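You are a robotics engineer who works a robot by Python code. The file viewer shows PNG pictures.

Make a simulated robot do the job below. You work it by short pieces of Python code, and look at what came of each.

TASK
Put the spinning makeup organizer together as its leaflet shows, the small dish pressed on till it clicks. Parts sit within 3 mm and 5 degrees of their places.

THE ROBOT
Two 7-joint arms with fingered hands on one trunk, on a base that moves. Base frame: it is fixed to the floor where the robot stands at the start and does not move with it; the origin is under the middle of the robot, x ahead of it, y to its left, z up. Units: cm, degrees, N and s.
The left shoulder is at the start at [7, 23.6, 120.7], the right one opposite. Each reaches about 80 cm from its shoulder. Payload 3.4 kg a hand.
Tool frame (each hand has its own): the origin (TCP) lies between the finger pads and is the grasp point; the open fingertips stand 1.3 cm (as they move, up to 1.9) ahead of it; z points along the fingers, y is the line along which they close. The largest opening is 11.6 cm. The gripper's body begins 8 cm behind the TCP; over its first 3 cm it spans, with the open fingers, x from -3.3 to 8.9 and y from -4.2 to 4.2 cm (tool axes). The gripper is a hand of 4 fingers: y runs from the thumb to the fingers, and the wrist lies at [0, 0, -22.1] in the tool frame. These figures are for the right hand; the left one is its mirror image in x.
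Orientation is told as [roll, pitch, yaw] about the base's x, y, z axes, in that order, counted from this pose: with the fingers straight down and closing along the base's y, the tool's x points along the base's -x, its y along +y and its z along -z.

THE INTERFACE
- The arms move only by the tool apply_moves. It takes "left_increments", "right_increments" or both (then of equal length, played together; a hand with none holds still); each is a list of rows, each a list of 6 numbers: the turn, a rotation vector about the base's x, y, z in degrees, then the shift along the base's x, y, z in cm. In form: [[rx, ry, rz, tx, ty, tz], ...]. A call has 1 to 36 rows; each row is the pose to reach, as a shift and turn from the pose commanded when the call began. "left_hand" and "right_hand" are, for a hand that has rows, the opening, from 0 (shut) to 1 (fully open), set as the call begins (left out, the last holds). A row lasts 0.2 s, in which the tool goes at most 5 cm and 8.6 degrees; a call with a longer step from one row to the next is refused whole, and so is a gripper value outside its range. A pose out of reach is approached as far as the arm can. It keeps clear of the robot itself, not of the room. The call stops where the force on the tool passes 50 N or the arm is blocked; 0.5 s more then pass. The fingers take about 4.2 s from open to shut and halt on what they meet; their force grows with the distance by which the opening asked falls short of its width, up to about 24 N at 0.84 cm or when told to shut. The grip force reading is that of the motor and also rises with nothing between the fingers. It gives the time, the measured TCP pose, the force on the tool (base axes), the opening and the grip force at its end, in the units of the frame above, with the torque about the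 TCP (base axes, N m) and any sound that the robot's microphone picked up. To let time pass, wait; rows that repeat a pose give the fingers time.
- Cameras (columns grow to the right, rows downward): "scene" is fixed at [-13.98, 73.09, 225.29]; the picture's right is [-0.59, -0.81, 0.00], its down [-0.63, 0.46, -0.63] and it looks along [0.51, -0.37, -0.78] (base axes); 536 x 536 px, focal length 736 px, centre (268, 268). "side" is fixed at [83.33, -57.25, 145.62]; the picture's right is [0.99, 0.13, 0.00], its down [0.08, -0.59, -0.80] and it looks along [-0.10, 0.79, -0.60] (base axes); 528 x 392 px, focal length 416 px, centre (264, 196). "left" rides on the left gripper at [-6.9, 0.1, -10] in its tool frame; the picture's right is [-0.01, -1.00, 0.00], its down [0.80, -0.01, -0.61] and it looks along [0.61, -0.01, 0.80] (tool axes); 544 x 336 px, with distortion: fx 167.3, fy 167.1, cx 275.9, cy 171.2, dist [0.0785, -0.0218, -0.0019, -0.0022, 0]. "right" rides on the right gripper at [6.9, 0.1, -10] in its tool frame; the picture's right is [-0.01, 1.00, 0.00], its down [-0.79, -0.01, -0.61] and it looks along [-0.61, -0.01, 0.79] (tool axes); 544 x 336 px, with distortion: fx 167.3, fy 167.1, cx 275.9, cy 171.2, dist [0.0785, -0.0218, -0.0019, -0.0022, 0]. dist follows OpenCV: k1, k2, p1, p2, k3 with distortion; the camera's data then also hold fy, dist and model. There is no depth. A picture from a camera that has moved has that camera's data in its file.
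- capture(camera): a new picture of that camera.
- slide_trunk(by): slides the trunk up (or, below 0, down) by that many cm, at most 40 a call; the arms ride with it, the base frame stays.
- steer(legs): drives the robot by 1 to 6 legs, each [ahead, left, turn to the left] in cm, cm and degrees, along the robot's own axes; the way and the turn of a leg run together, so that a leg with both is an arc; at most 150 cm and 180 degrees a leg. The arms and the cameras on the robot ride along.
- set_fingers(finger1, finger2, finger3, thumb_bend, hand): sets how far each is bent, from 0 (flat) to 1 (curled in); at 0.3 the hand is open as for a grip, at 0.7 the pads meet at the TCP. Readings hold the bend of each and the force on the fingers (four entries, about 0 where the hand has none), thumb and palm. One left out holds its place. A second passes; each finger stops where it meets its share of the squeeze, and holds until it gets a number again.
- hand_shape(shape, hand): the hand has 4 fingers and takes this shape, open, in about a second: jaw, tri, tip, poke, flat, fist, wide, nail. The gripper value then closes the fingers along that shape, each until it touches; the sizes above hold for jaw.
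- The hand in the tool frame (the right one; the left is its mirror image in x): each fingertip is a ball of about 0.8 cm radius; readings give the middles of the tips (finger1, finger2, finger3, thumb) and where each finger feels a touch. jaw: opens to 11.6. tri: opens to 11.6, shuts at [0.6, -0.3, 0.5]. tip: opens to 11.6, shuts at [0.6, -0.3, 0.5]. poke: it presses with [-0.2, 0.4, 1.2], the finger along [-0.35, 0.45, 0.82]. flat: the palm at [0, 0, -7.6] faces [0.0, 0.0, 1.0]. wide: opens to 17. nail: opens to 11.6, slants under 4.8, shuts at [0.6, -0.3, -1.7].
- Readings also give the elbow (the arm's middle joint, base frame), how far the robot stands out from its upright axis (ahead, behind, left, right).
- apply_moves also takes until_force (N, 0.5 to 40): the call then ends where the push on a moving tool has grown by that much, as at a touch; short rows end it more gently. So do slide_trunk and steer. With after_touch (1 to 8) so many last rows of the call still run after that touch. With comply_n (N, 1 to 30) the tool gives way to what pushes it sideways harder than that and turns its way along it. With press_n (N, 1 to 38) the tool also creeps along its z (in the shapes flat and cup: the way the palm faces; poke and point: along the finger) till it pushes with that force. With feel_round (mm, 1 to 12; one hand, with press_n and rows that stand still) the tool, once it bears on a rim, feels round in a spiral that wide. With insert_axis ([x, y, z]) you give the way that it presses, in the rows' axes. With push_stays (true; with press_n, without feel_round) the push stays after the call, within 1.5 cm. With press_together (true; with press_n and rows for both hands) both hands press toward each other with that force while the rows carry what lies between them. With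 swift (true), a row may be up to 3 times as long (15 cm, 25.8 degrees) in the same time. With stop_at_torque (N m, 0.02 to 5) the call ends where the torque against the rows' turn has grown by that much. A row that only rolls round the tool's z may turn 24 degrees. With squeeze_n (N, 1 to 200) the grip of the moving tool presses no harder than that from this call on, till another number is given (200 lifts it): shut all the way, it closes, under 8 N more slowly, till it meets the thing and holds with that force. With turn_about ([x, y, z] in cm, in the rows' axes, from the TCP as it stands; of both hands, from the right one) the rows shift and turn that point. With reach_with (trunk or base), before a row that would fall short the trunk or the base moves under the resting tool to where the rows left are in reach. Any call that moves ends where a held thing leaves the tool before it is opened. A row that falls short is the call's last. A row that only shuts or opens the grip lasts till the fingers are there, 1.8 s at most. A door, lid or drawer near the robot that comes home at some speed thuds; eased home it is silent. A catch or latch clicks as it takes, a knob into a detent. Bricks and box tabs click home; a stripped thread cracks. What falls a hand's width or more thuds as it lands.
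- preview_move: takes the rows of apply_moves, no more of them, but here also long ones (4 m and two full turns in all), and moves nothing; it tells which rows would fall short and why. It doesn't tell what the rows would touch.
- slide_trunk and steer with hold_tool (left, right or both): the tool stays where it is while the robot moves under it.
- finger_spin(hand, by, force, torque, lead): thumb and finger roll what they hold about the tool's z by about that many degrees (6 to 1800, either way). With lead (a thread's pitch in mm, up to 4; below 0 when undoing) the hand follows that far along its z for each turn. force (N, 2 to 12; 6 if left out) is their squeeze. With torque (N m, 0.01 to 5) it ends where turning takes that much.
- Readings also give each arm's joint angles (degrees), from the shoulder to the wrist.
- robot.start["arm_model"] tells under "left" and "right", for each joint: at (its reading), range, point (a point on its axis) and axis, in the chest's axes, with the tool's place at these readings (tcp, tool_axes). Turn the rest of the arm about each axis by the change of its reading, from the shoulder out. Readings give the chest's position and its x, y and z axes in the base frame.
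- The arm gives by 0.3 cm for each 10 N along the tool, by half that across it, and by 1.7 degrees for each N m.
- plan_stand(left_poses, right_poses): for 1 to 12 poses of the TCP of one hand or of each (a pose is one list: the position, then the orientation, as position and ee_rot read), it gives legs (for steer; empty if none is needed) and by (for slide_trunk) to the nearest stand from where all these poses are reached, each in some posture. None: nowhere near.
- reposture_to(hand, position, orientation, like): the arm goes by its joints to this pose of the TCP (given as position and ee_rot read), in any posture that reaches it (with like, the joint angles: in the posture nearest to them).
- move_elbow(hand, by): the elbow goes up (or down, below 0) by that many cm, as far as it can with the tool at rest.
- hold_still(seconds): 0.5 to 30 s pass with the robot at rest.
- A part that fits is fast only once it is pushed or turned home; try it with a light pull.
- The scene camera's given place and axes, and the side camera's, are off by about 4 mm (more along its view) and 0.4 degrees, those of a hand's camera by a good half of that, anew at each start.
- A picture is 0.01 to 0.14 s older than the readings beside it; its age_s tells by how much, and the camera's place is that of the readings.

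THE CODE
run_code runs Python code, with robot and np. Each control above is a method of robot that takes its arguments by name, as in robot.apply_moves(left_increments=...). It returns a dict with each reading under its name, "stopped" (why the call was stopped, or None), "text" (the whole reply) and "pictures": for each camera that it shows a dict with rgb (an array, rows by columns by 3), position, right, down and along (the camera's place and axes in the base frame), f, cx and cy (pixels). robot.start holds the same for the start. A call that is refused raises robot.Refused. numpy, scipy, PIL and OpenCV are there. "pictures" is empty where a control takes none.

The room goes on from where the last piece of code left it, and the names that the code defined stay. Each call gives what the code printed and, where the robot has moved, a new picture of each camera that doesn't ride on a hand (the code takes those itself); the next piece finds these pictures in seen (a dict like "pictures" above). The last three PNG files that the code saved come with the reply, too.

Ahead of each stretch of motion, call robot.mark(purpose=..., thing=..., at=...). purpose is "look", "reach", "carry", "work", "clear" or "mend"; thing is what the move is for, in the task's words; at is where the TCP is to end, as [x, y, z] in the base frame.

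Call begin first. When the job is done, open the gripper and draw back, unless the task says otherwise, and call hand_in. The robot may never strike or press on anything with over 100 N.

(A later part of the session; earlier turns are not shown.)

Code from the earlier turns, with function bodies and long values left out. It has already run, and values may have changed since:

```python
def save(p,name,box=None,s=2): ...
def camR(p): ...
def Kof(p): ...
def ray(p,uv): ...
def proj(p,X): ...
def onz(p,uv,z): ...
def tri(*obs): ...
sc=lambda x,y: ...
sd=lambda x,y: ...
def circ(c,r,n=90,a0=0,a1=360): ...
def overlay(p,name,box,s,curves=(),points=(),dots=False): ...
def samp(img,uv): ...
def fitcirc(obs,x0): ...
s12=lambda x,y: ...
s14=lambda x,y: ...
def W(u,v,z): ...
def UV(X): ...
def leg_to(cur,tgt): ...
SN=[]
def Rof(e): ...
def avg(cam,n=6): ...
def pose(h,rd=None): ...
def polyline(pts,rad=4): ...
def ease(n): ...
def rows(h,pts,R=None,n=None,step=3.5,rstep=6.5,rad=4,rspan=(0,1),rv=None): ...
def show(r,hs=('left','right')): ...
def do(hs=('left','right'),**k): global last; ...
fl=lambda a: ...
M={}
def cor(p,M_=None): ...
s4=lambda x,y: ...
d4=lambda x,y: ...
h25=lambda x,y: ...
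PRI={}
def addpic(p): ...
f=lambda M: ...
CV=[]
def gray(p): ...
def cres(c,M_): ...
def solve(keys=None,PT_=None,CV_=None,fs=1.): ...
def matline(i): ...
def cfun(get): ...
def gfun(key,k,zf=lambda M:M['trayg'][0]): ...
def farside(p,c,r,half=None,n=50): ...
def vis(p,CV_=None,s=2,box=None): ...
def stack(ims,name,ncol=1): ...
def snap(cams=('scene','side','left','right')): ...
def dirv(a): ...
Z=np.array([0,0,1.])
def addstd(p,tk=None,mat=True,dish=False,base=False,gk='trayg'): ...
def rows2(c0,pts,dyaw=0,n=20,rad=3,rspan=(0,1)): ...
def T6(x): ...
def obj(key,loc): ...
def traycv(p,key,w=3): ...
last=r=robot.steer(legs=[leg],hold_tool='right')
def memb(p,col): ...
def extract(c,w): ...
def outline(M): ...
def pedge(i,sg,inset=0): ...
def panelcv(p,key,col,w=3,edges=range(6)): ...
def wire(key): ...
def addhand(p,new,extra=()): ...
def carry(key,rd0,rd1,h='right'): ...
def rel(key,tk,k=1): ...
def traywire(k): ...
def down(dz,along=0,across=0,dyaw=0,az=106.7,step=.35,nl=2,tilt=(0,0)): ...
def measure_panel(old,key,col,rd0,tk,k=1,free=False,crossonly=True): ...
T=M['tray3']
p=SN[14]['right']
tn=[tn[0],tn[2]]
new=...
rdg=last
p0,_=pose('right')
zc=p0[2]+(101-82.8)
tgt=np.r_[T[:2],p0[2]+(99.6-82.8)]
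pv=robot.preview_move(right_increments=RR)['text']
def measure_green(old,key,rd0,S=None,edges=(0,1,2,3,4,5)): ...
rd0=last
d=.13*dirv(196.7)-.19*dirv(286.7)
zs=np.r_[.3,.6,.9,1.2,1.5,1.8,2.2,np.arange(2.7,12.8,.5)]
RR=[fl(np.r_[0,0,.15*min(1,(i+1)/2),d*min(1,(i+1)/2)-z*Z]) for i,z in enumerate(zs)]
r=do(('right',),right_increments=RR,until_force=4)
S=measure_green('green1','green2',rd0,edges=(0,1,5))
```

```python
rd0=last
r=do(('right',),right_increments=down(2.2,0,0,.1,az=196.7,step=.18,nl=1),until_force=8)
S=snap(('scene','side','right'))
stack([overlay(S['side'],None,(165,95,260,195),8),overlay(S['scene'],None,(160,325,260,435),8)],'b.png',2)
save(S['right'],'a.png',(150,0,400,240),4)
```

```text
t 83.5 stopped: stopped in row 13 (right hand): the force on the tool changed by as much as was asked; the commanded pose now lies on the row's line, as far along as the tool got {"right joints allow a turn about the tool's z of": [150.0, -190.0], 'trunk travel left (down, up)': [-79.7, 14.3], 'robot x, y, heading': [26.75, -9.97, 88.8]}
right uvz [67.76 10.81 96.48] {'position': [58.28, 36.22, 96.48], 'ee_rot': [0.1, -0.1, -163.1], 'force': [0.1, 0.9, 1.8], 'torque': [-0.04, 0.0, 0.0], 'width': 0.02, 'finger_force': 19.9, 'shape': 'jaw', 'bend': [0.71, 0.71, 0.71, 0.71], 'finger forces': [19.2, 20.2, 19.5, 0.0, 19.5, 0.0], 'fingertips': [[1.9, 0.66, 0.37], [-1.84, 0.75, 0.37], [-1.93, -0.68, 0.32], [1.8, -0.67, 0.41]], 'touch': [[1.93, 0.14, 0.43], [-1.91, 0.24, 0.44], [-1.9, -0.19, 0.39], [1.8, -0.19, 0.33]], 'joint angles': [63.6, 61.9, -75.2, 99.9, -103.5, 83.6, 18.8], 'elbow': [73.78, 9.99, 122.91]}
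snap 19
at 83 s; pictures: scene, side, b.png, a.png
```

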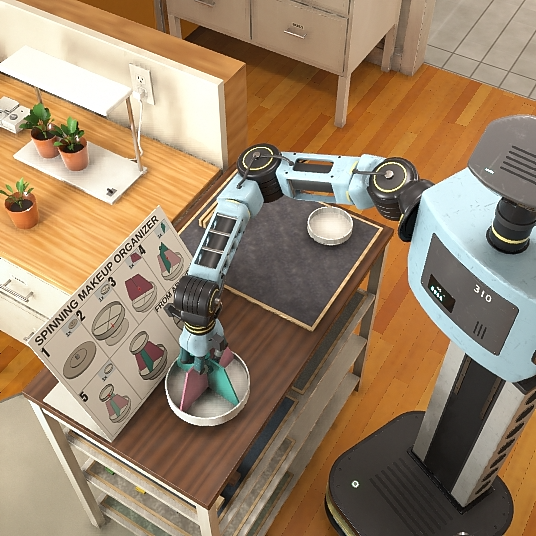

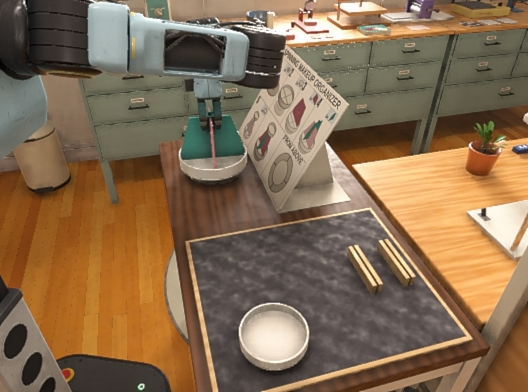

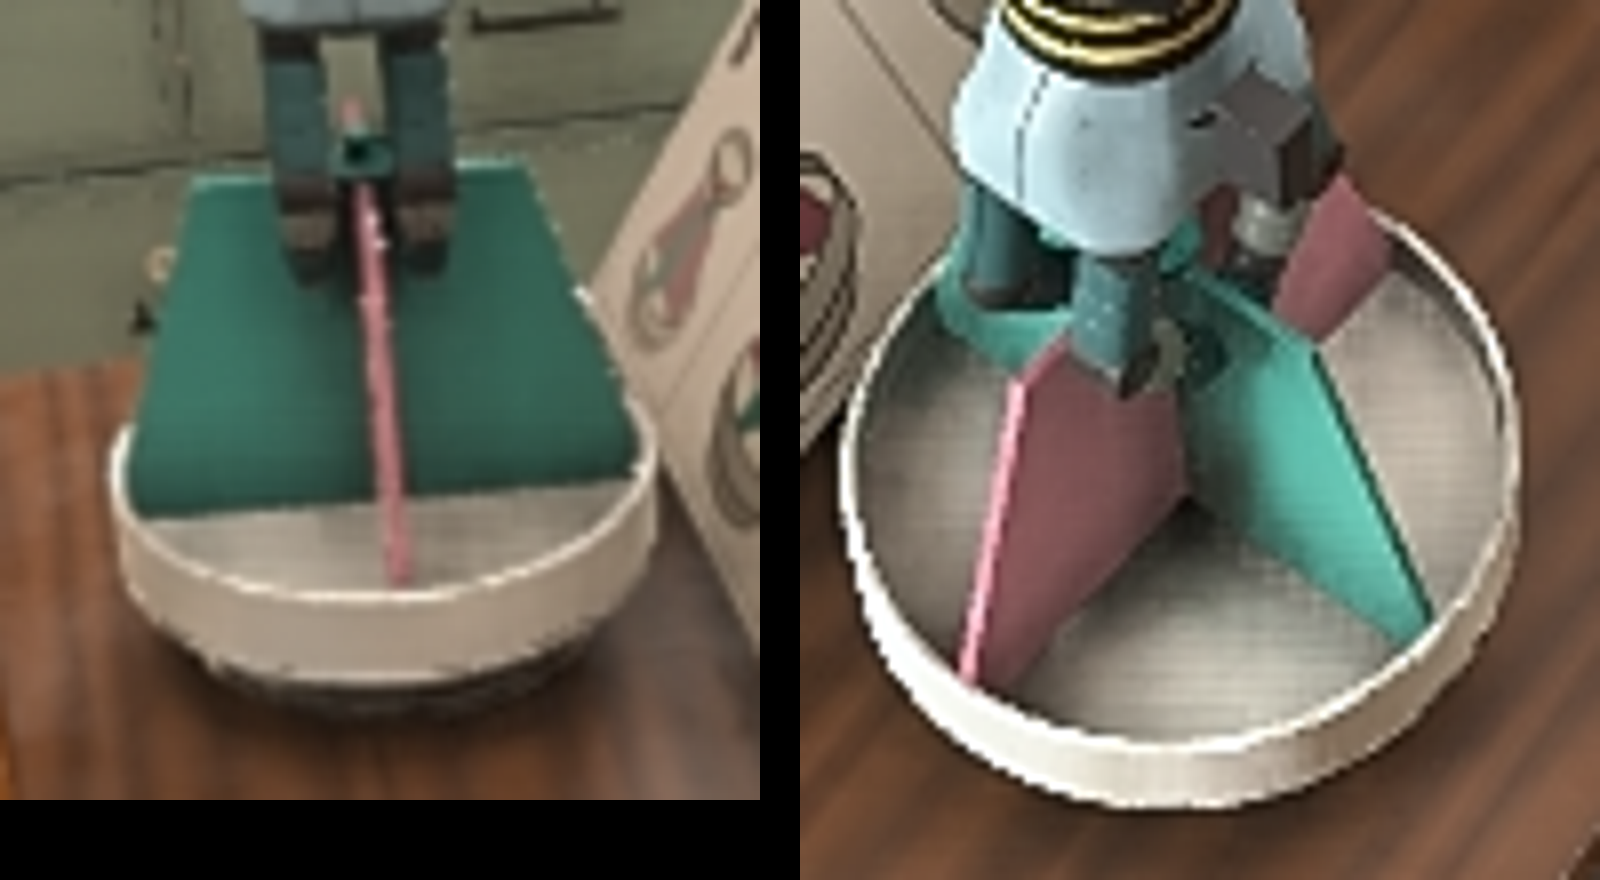

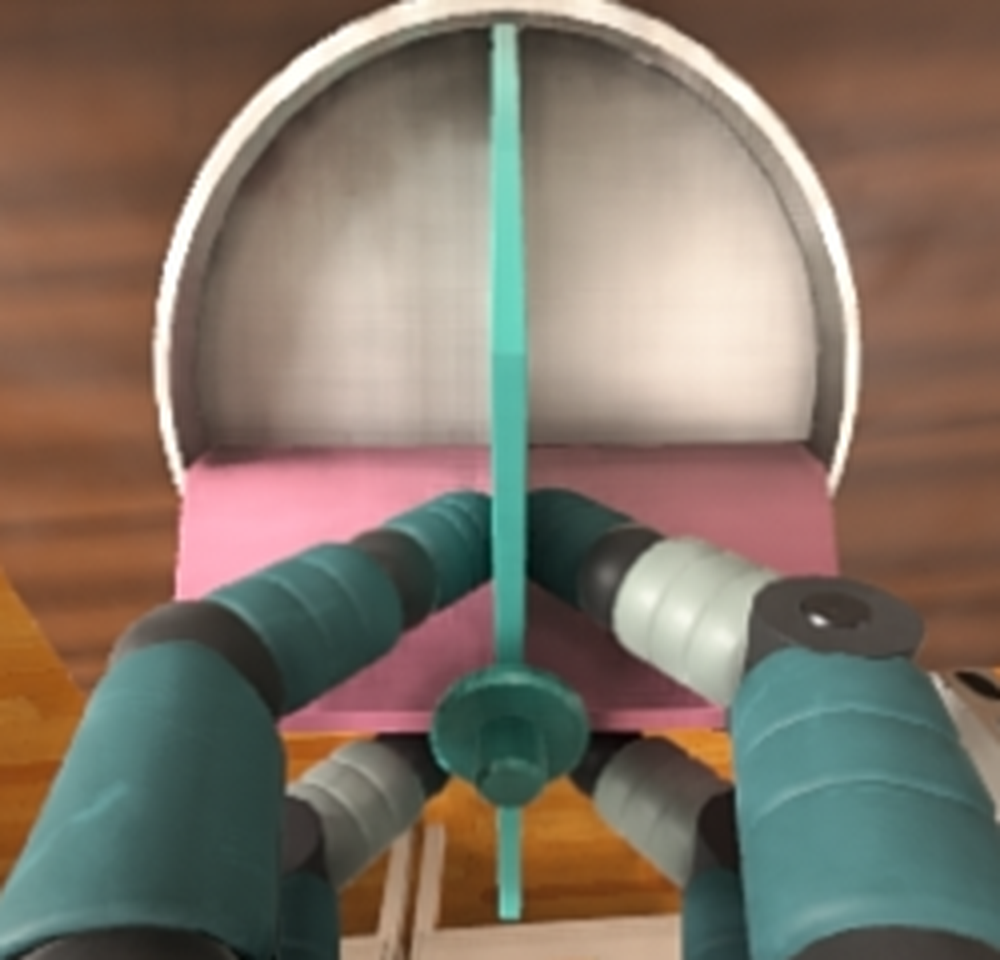

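```python
p0,_=pose('right'); rdG=last
robot.mark(purpose='clear',thing='green panel',at=fl(p0+7*Z))
r=do(('right',),right_increments=[[0]*6]*5+[[0,0,0,0,0,z] for z in (.6,1.8,3.5,5.4,7)],right_hand=0.4)
S=snap(('scene','side','right'))
dc=np.r_[M['dish'][:2],85.7]
for yaw in (196.9,150,110):
    RR=rows('right',[W(70,-10,104),dc+12*Z,dc],Rof([0,0,yaw]),step=3.8,rad=6)
    print(yaw,len(RR),robot.preview_move(right_increments=RR)['text'])
save(S['right'],'a.png',(150,0,400,240),4)
D=M['dish']
overlay(cor(SN[9]['right']),'b.png',(440,0,544,80),10,[circ([D[0],D[1],z],D[3]) for z in (D[2],84.1,83.6)],dots=True)
overlay(cor(S['side']),'c.png',(230,295,320,375),10,[circ([D[0],D[1],z],D[3]) for z in (D[2],84.1,83.6)],dots=True)
```

```text
t 86.8 stopped: None {"right joints allow a turn about the tool's z of": [150.0, -190.0], 'trunk travel left (down, up)': [-79.7, 14.3], 'robot x, y, heading': [26.76, -9.97, 88.8]}
right uvz [ 67.64  10.55 103.54] {'position': [58.27, 35.94, 103.54], 'ee_rot': [0.0, -0.1, -163.1], 'force': [0.6, 0.0, 0.5], 'torque': [-0.02, 0.01, -0.03], 'width': 4.64, 'finger_force': 0.1, 'shape': 'jaw', 'bend': [0.54, 0.54, 0.54, 0.54], 'finger forces': [0.1, 0.1, 0.0, 0.1, 0.0, 0.1], 'fingertips': [[1.97, 3.17, 0.52], [-1.85, 3.23, 0.48], [-1.85, -3.06, 0.48], [1.78, -3.17, 0.43]], 'joint angles': [69.4, 63.8, -70.7, 103.6, -98.7, 92.6, 19.9], 'elbow': [74.15, 9.9, 124.74]}
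snap 20
196.9 20 right hand would fall short: row 12, 13, 14, 15, 16, 17 (row 12: joint 2 at its end (1 is at the shoulder); short by 2.8 cm and 0.0 degrees; another posture of the arm reaches the last pose; with reach_with the robot looks for a place from which the rows are in reach)
right fingertips at the last pose, as now bent (base frame): [[82.7, -17.6, 85.1], [79.1, -18.8, 85.1], [77.3, -12.8, 85.1], [80.8, -11.7, 85.2]]
150 20 right hand would fall short: row 12, 13, 14, 15, 16, 17 (row 12: joint 2 at its end (1 is at the shoulder); short by 2.8 cm and 2.0 degrees; another posture of the arm reaches the last pose; with reach_with the robot looks for a place from which the rows are in reach)
right fingertips at the last pose, as now bent (base frame): [[80.1, -18.8, 85.1], [76.8, -17.0, 85.1], [79.9, -11.5, 85.1], [83.1, -13.4, 85.2]]
110 20 every row is in reach
right fingertips at the last pose, as now bent (base frame): [[77.8, -18.0, 85.1], [76.4, -14.5, 85.1], [82.3, -12.3, 85.1], [83.5, -15.8, 85.2]]
at 87 s; pictures: scene, side, a.png, b.png, c.png
```

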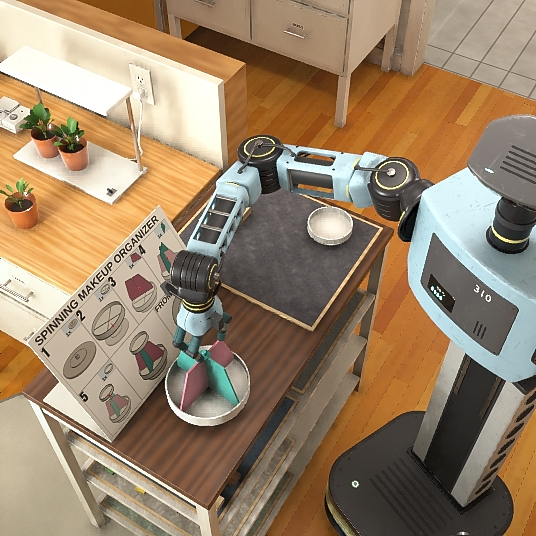

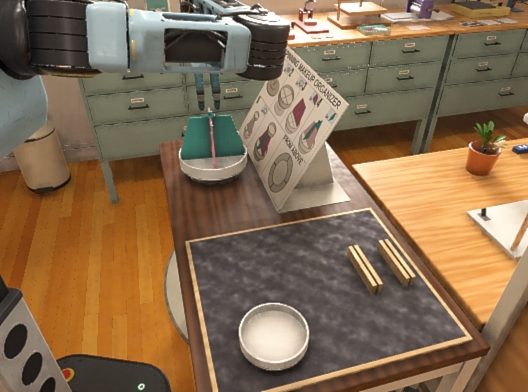

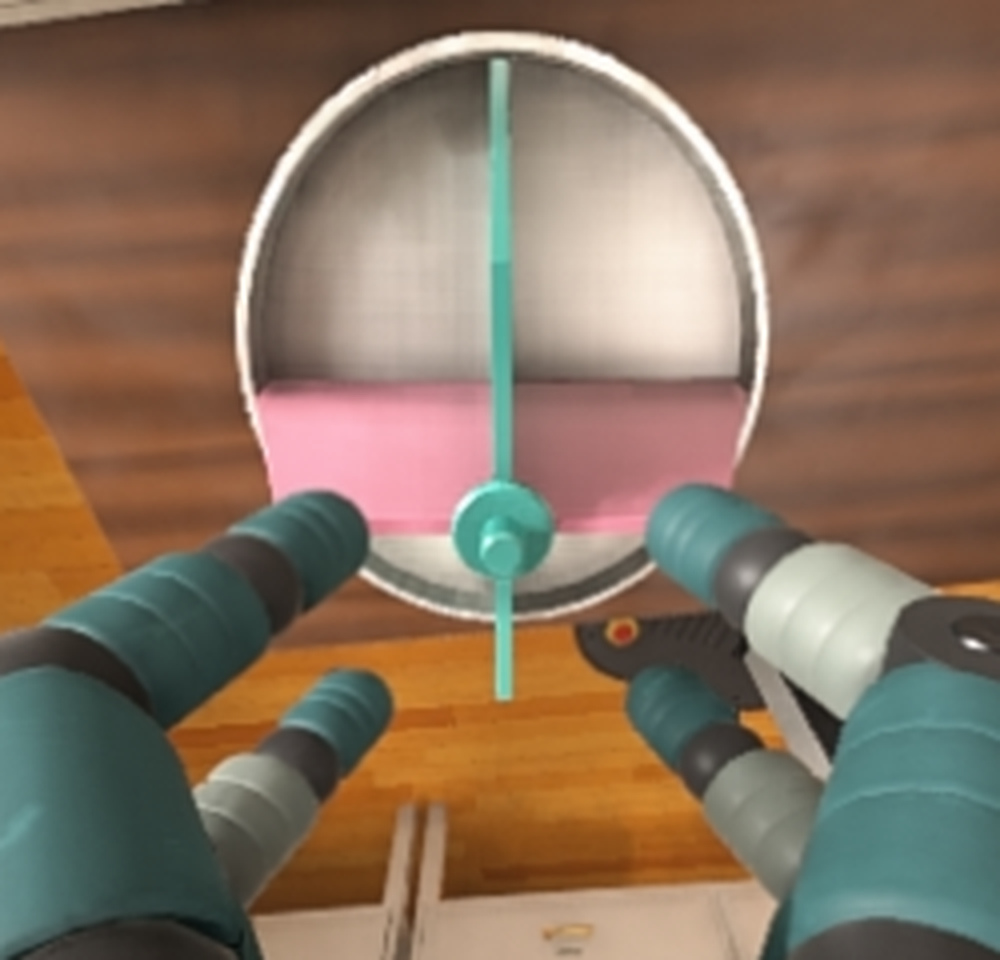

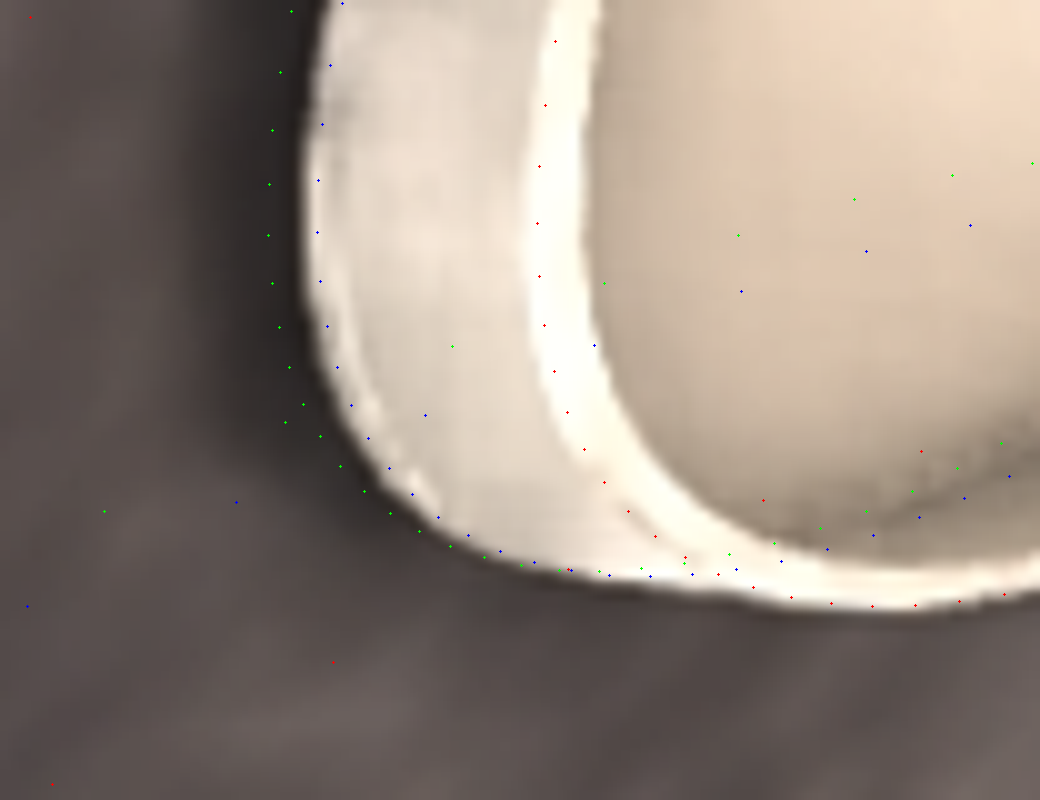

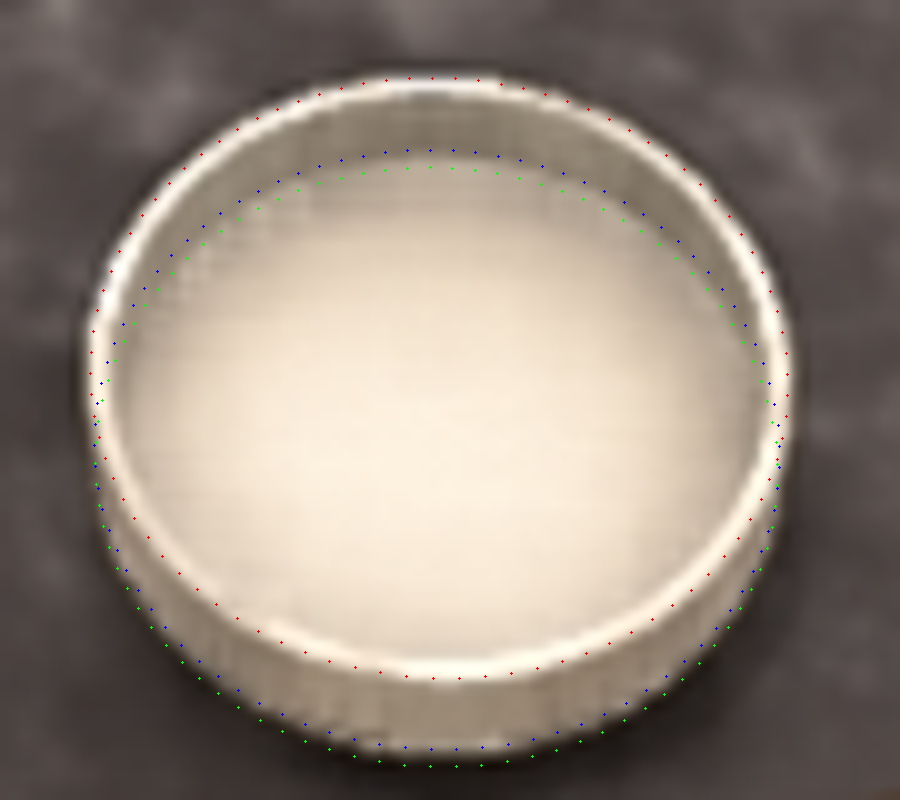

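```python
S=SN[20]; p=S['right']
tn=[traycv(p,'tray3',5)[2]]; tn[-1]['ts']=np.linspace(0,2*np.pi,90); extract(tn[-1],5)
addhand(p,tn); print(M[p['id']])
print('peg top',onz(cor(p),(150+503/4,552/4),99.95),'disc',onz(cor(p),(150+503/4,533/4),98.9))
q=cor(SN[8]['right']); print('peg top (rack)',tri((q,(30+330/7,713/7)),(cor(SN[15]['right']),h25(688,488)),(cor(SN[0]['side']),(335+590/8,190+172/8))),M['green0'])
for yaw in (196.9,170,150,130,110,90):
    RR=rows('right',[W(70,-6,102.5),dc+7*Z,dc],Rof([0,0,yaw]),step=3.5,rad=3.5,rspan=(0,.85))
    print(yaw,len(RR),robot.preview_move(right_increments=RR)['text'].split('\n')[0])
    p0,_=pose('right')
    RB=rows('right',[W(70,-6,102.5),dc+7*Z,dc],Rof([0,0,yaw]),n=18,rad=3.5,rspan=(0,.85))
    RB=RB+[RB[-1][:3]+x[3:] for x in RB[::-1]]
    print('   back',robot.preview_move(right_increments=RB)['text'].split('\n')[0])
stack([overlay(S['side'],None,(165,95,260,195),8),overlay(S['scene'],None,(160,325,260,435),8)],'b.png',2)
```

```text
[-0.08  0.04  0.02  0.02  0.03  0.04]
peg top [58.26 36.19 99.95] disc [58.23 36.18 98.9 ]
peg top (rack) (array([102.77,   5.45,  97.19]), [array([0.2, 0.4]), array([0.5, 0. ]), array([0.2, 0.1])]) [102.73   5.49  95.83 112.59   0.05  -0.4 ]
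196.9 20 every row is in reach
   back every row is in reach
170 20 every row is in reach
   back every row is in reach
150 20 every row is in reach
   back every row is in reach
130 20 every row is in reach
   back every row is in reach
110 20 every row is in reach
   back every row is in reach
90 21 every row is in reach
   back every row is in reach
at 87 s; pictures: scene, side, b.png
```

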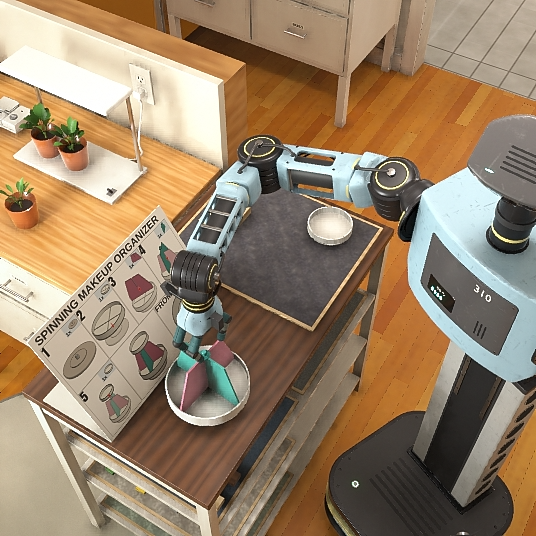

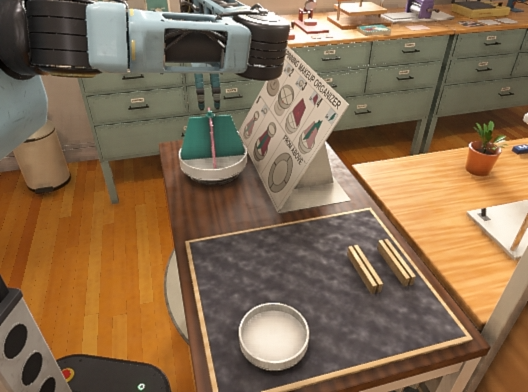

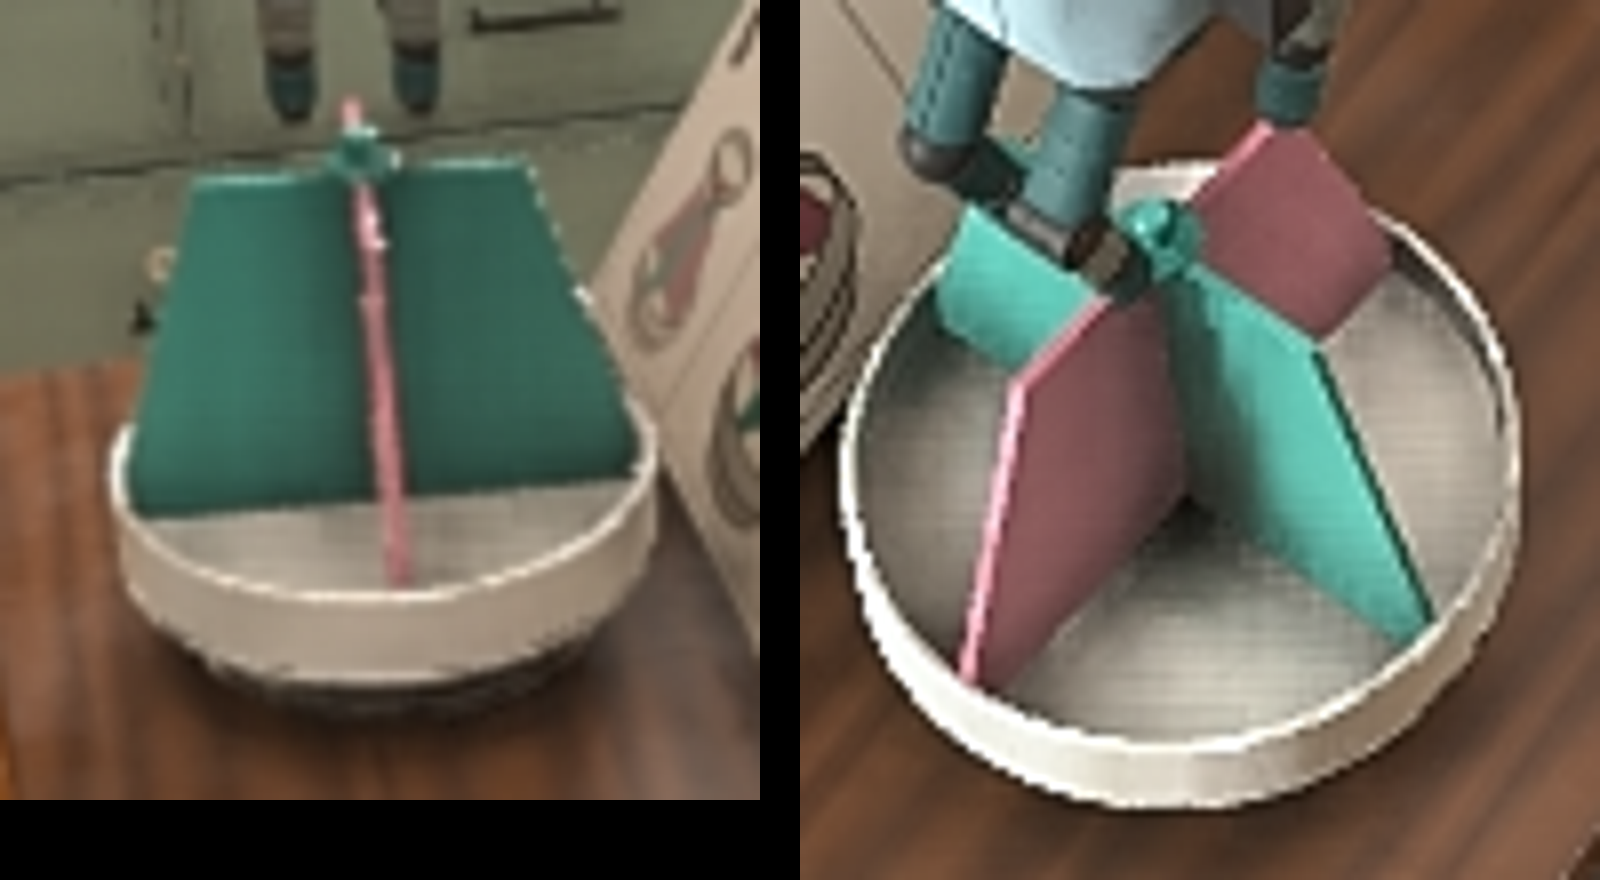

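```python
robot.mark(purpose='reach',thing='small dish',at=fl(dc))
last=r=robot.hand_shape(shape='wide',hand='right'); print(r['stopped'],r['right_width'],r['right_fingertips'])
RR=rows('right',[W(70,-6,102.5),dc+6*Z,dc+3*Z],Rof([0,0,196.9]),step=3.2,rad=3.5)
pv=robot.preview_move(right_increments=RR)['text']; print(pv); assert pv.startswith('every row')
r=do(('right',),right_increments=RR,right_hand=0.8); print(dc)
S=snap(('scene','side','right'))
overlay(cor(S['right']),'c.png',(0,0,544,336),2.5,[circ(D[:3],D[3])],dots=True)
```

```text
None 16.8 [[1.94, 9.24, -1.21], [-1.9, 9.16, -1.18], [-1.89, -9.26, -1.21], [1.88, -9.26, -1.29]]
every row is in reach
right fingertips at the last pose, as now bent (base frame): [[84.6, -23.5, 89.8], [80.9, -24.5, 89.8], [75.4, -6.9, 89.8], [79.0, -5.8, 89.9]]
t 93.2 stopped: None {"right joints allow a turn about the tool's z of": [360.0, -110.0], 'trunk travel left (down, up)': [-79.7, 14.3], 'robot x, y, heading': [26.76, -9.97, 88.8]}
right uvz [ 67.78 -45.22  88.83] {'position': [80.01, -15.42, 88.83], 'ee_rot': [0.0, 0.2, -162.6], 'force': [-0.2, 0.2, 0.0], 'torque': [-0.03, 0.0, 0.0], 'width': 13.88, 'finger_force': 0.0, 'shape': 'wide', 'bend': [0.2, 0.2, 0.19, 0.32], 'finger forces': [0.0, 0.0, 0.0, 0.1, 0.0, 0.0], 'fingertips': [[1.86, 7.65, -0.12], [-1.89, 7.61, -0.22], [-1.84, -7.56, -0.26], [1.74, -7.62, -0.2]], 'joint angles': [45.8, 134.5, -130.9, 113.3, -62.6, 13.9, -74.9], 'elbow': [71.16, -18.11, 140.3]}
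[ 80.04 -15.38  85.7 ]
snap 21
at 93 s; pictures: scene, side, c.png
```

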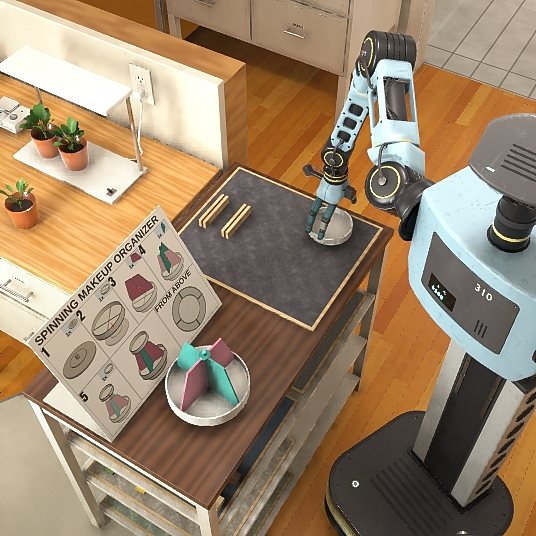

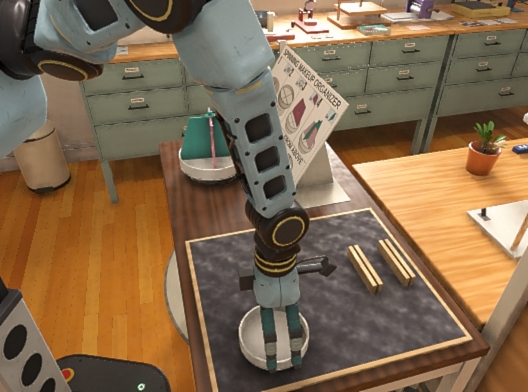

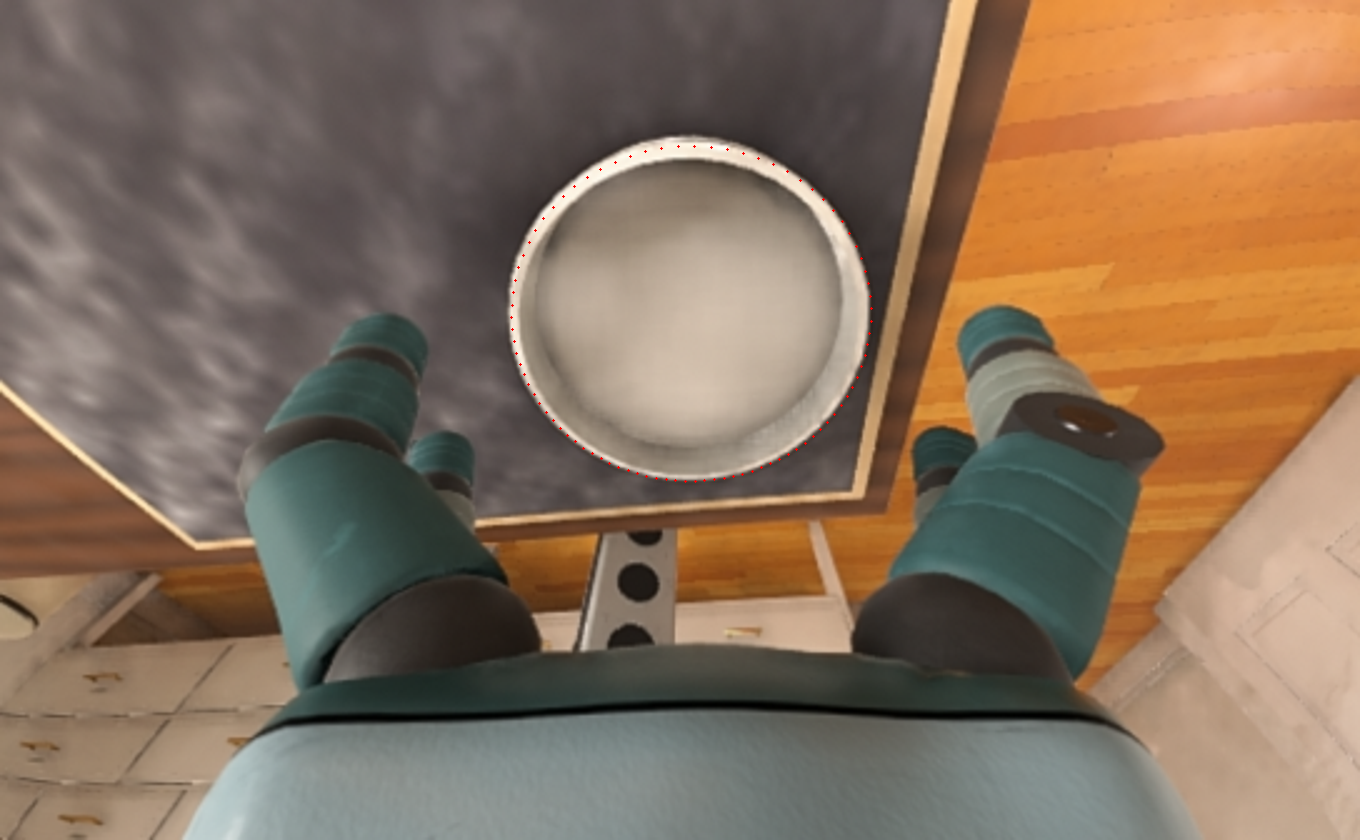

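```python
d=np.array([.08,.08,0])
r=do(('right',),right_increments=[fl(np.r_[0,-.15,0,d-z*Z]) for z in (.6,1.5,2.4,3.0,3.3)])
r=do(('right',),right_increments=[[0]*6]*4,right_hand=0,squeeze_n=22)
S=snap(('scene','side','right')); rdD=last
overlay(cor(S['right']),'c.png',(0,0,544,336),2.5,[circ(D[:3],D[3])],dots=True)
overlay(cor(S['side']),'b.png',(220,280,330,390),8,[circ([D[0],D[1],z],D[3]) for z in (D[2],84.0)],dots=True)
```

```text
t 94.7 stopped: None {"right joints allow a turn about the tool's z of": [360.0, -110.0], 'trunk travel left (down, up)': [-79.7, 14.3], 'robot x, y, heading': [26.76, -9.97, 88.8]}
right uvz [ 68.14 -45.01  85.33] {'position': [80.26, -15.09, 85.33], 'ee_rot': [0.0, 0.2, -162.6], 'force': [0.3, 0.4, -0.2], 'torque': [0.01, -0.05, 0.01], 'width': 13.88, 'finger_force': 0.0, 'shape': 'wide', 'bend': [0.2, 0.2, 0.19, 0.32], 'finger forces': [0.1, 0.0, 0.0, 0.1, 0.0, 0.1], 'fingertips': [[1.86, 7.65, -0.12], [-1.89, 7.61, -0.22], [-1.84, -7.56, -0.26], [1.74, -7.62, -0.2]], 'joint angles': [49.4, 127.2, -136.2, 108.7, -62.0, 9.8, -73.2], 'elbow': [73.21, -16.97, 137.17]}
t 97.0 stopped: None {"right joints allow a turn about the tool's z of": [360.0, -110.0], 'trunk travel left (down, up)': [-79.7, 14.3], 'robot x, y, heading': [26.76, -9.97, 88.8]}
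right uvz [ 68.13 -45.03  85.38] {'position': [80.26, -15.11, 85.38], 'ee_rot': [0.0, 0.3, -162.6], 'force': [1.5, -1.2, 0.7], 'mean force': [-0.02, -0.19, 0.3], 'torque': [-0.01, 0.01, 0.01], 'width': 10.89, 'finger_force': 22.2, 'shape': 'wide', 'bend': [0.35, 0.34, 0.33, 0.32], 'finger forces': [26.1, 24.4, 24.7, 0.0, 23.7, 0.0], 'fingertips': [[1.91, 5.9, 0.52], [-1.87, 5.97, 0.49], [-1.89, -6.2, 0.47], [1.89, -6.16, 0.51]], 'touch': [[1.71, 5.45, -0.74], [-1.72, 5.49, -0.68], [-1.65, -5.54, -0.67], [1.68, -5.44, -0.72]], 'joint angles': [49.3, 127.2, -136.1, 108.7, -62.0, 9.7, -73.2], 'elbow': [73.21, -16.97, 137.17]}
snap 22
at 97 s; pictures: scene, side, c.png, b.png
```

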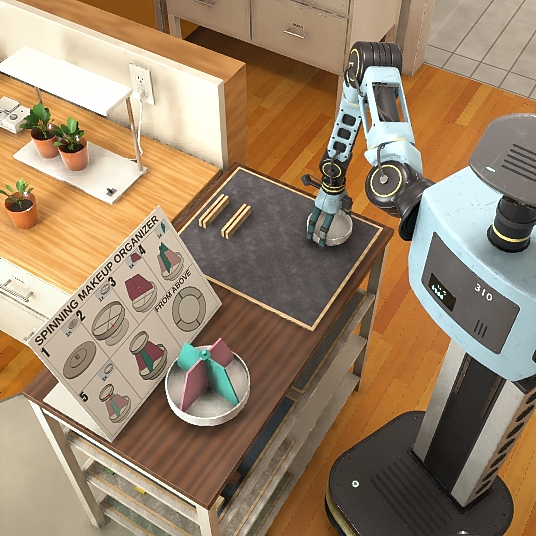

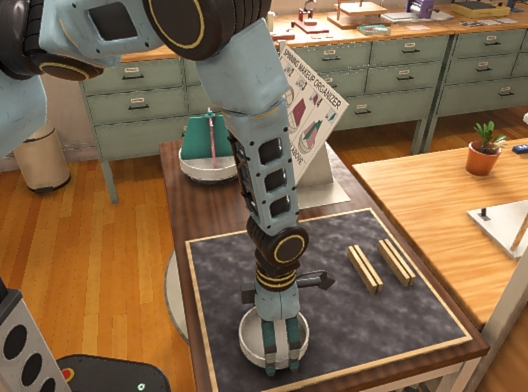

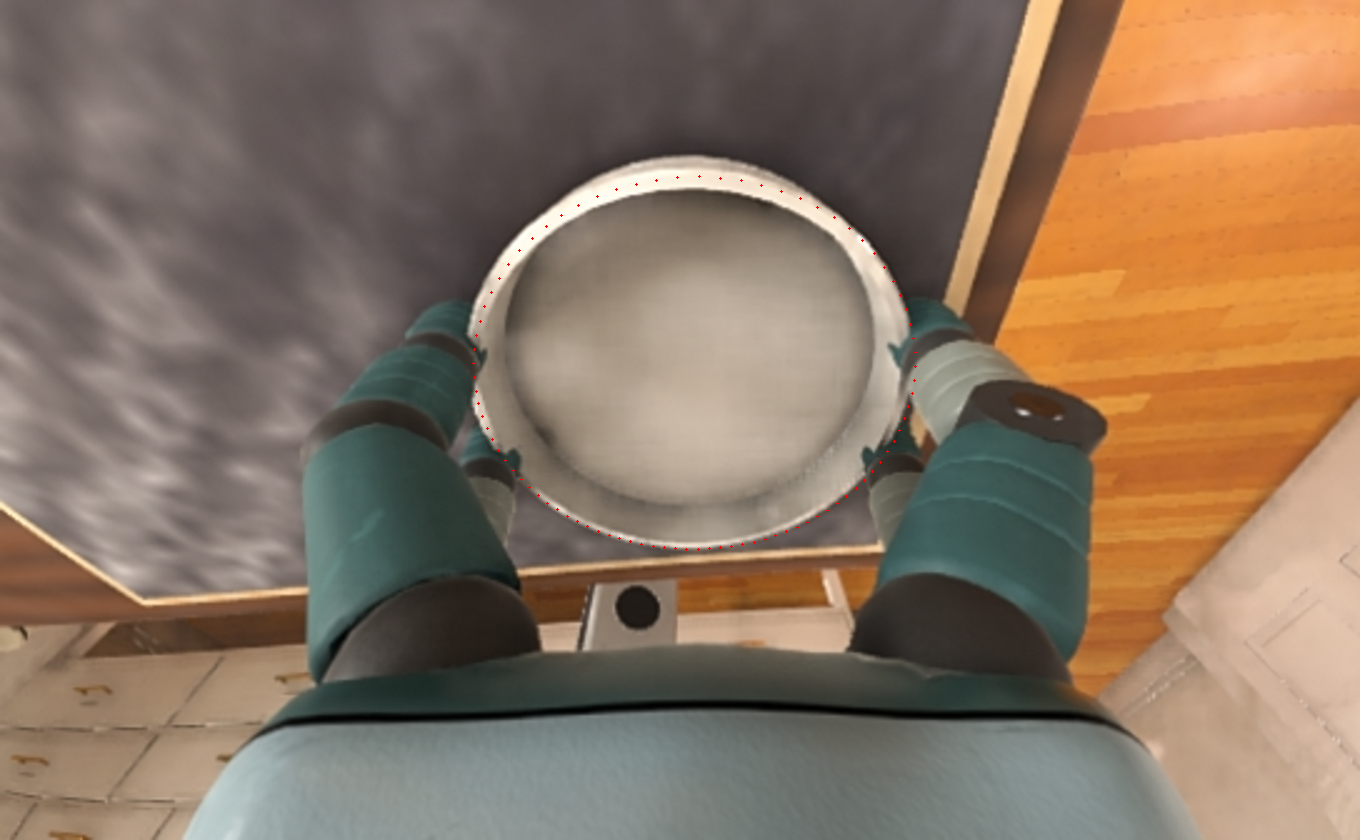

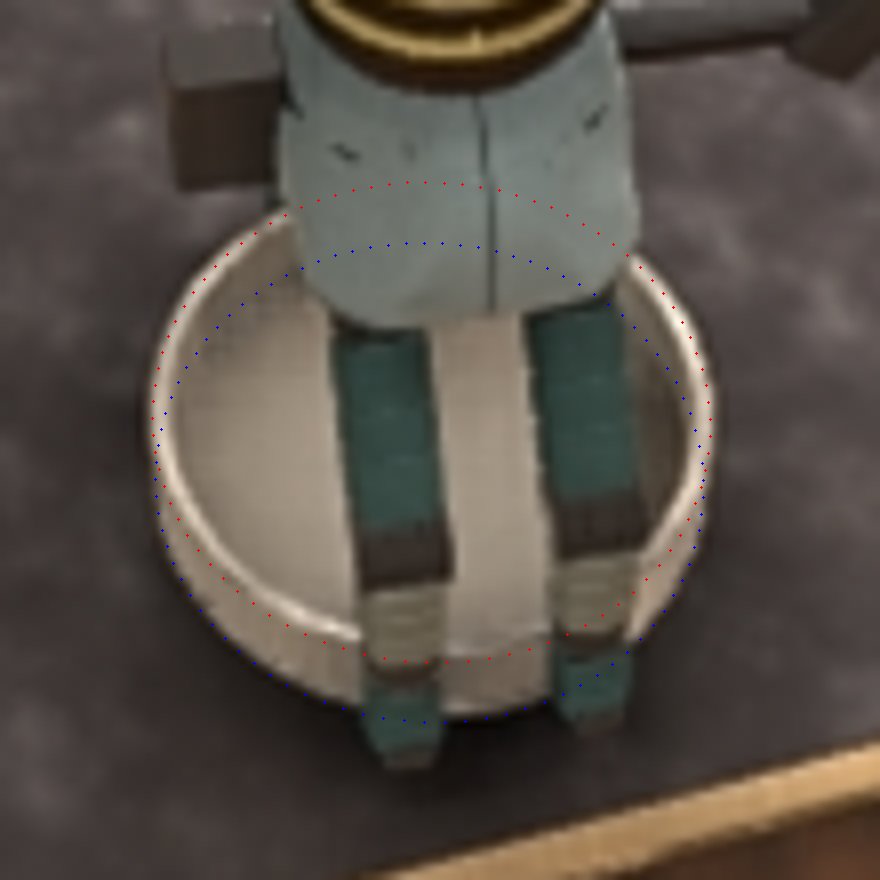

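```python
peg=np.array([58.33,36.19,0]); p0,_=pose('right')
robot.mark(purpose='carry',thing='small dish',at=fl(peg+102.5*Z))
RR=rows('right',[p0+6*Z,W(70,-6,105.2),peg+105.2*Z,peg+103.5*Z],Rof([0,0.15,197.4]),step=3,rad=3)
pv=robot.preview_move(right_increments=RR)['text']; print(pv); assert pv.startswith('every row')
r=do(('right',),right_increments=RR)
def measure_dish(key):
    S=snap(('scene','side','right')); p0,R=pose('right')
    M[key]=np.r_[p0+R@[0,0,-.72],0,0,0]; PRI[key]=(M[key].copy(),np.array([.3,.3,.3,.01,2,2]))
    new=[]
    for cam in S:
        p=S[cam]
        new.append(dict(pic=p,fn=obj(key,cfun(lambda M:[0,0,0,M['dish'][3]])),kind='edge',inside=lambda M:M[key][:3],ts=farside(p,M[key],5.8),name='dish',thr=25))
        a=farside(p,M[key],5.8); ts=np.linspace(a[-1]+.3,a[0]+2*np.pi-.3,30)
        new.append(dict(pic=p,fn=obj(key,cfun(lambda M:[0,0,-2.1,M['dish'][3]])),kind='edge',inside=lambda M:M[key][:3]-2.1*Z,ts=ts,name='dishb',thr=25))
    for c in new: extract(c,2)
    addhand(S['right'],new,[key]); print(M[S['right']['id']],M[key],'in tool',R.T@(M[key][:3]-p0))
    vis(S['right'],new,2.5).save('a.png')
    stack([vis(S['side'],new,8,(165,75,260,195)),vis(S['scene'],new,8,(160,315,260,435))],'b.png',2)
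    return S
S=measure_dish('dish1')
```

```text
every row is in reach
right fingertips at the last pose, as now bent (base frame): [[61.7, 31.1, 102.9], [58.1, 29.9, 102.9], [54.5, 41.6, 102.9], [58.2, 42.6, 102.9]]
t 103.4 stopped: None {"right joints allow a turn about the tool's z of": [160.0, -190.0], 'trunk travel left (down, up)': [-79.7, 14.3], 'robot x, y, heading': [26.76, -9.97, 88.8]}
right uvz [ 67.88  10.92 103.53] {'position': [58.35, 36.37, 103.53], 'ee_rot': [0.1, 0.3, -162.6], 'force': [0.4, 0.3, -1.0], 'torque': [0.01, 0.0, -0.01], 'width': 10.89, 'finger_force': 22.0, 'shape': 'wide', 'bend': [0.35, 0.34, 0.33, 0.32], 'finger forces': [25.6, 25.1, 25.2, 0.0, 25.6, 0.1], 'fingertips': [[1.91, 5.9, 0.52], [-1.87, 5.97, 0.49], [-1.89, -6.2, 0.47], [1.78, -6.1, 0.53]], 'touch': [[1.66, 5.4, -0.71], [-1.69, 5.52, -0.74], [-1.67, -5.53, -0.68], [1.71, -5.47, -0.63]], 'joint angles': [-44.9, 135.8, 23.3, 103.0, -62.1, 56.3, 12.9], 'elbow': [69.09, 12.24, 141.44]}
snap 23
[-0.01  0.01 -0.    0.02  0.02 -0.06] [ 58.25  36.34 104.31   0.    -0.19   0.17] in tool [-0.1  -0.   -0.78]
at 103 s; pictures: scene, side, a.png, b.png
```

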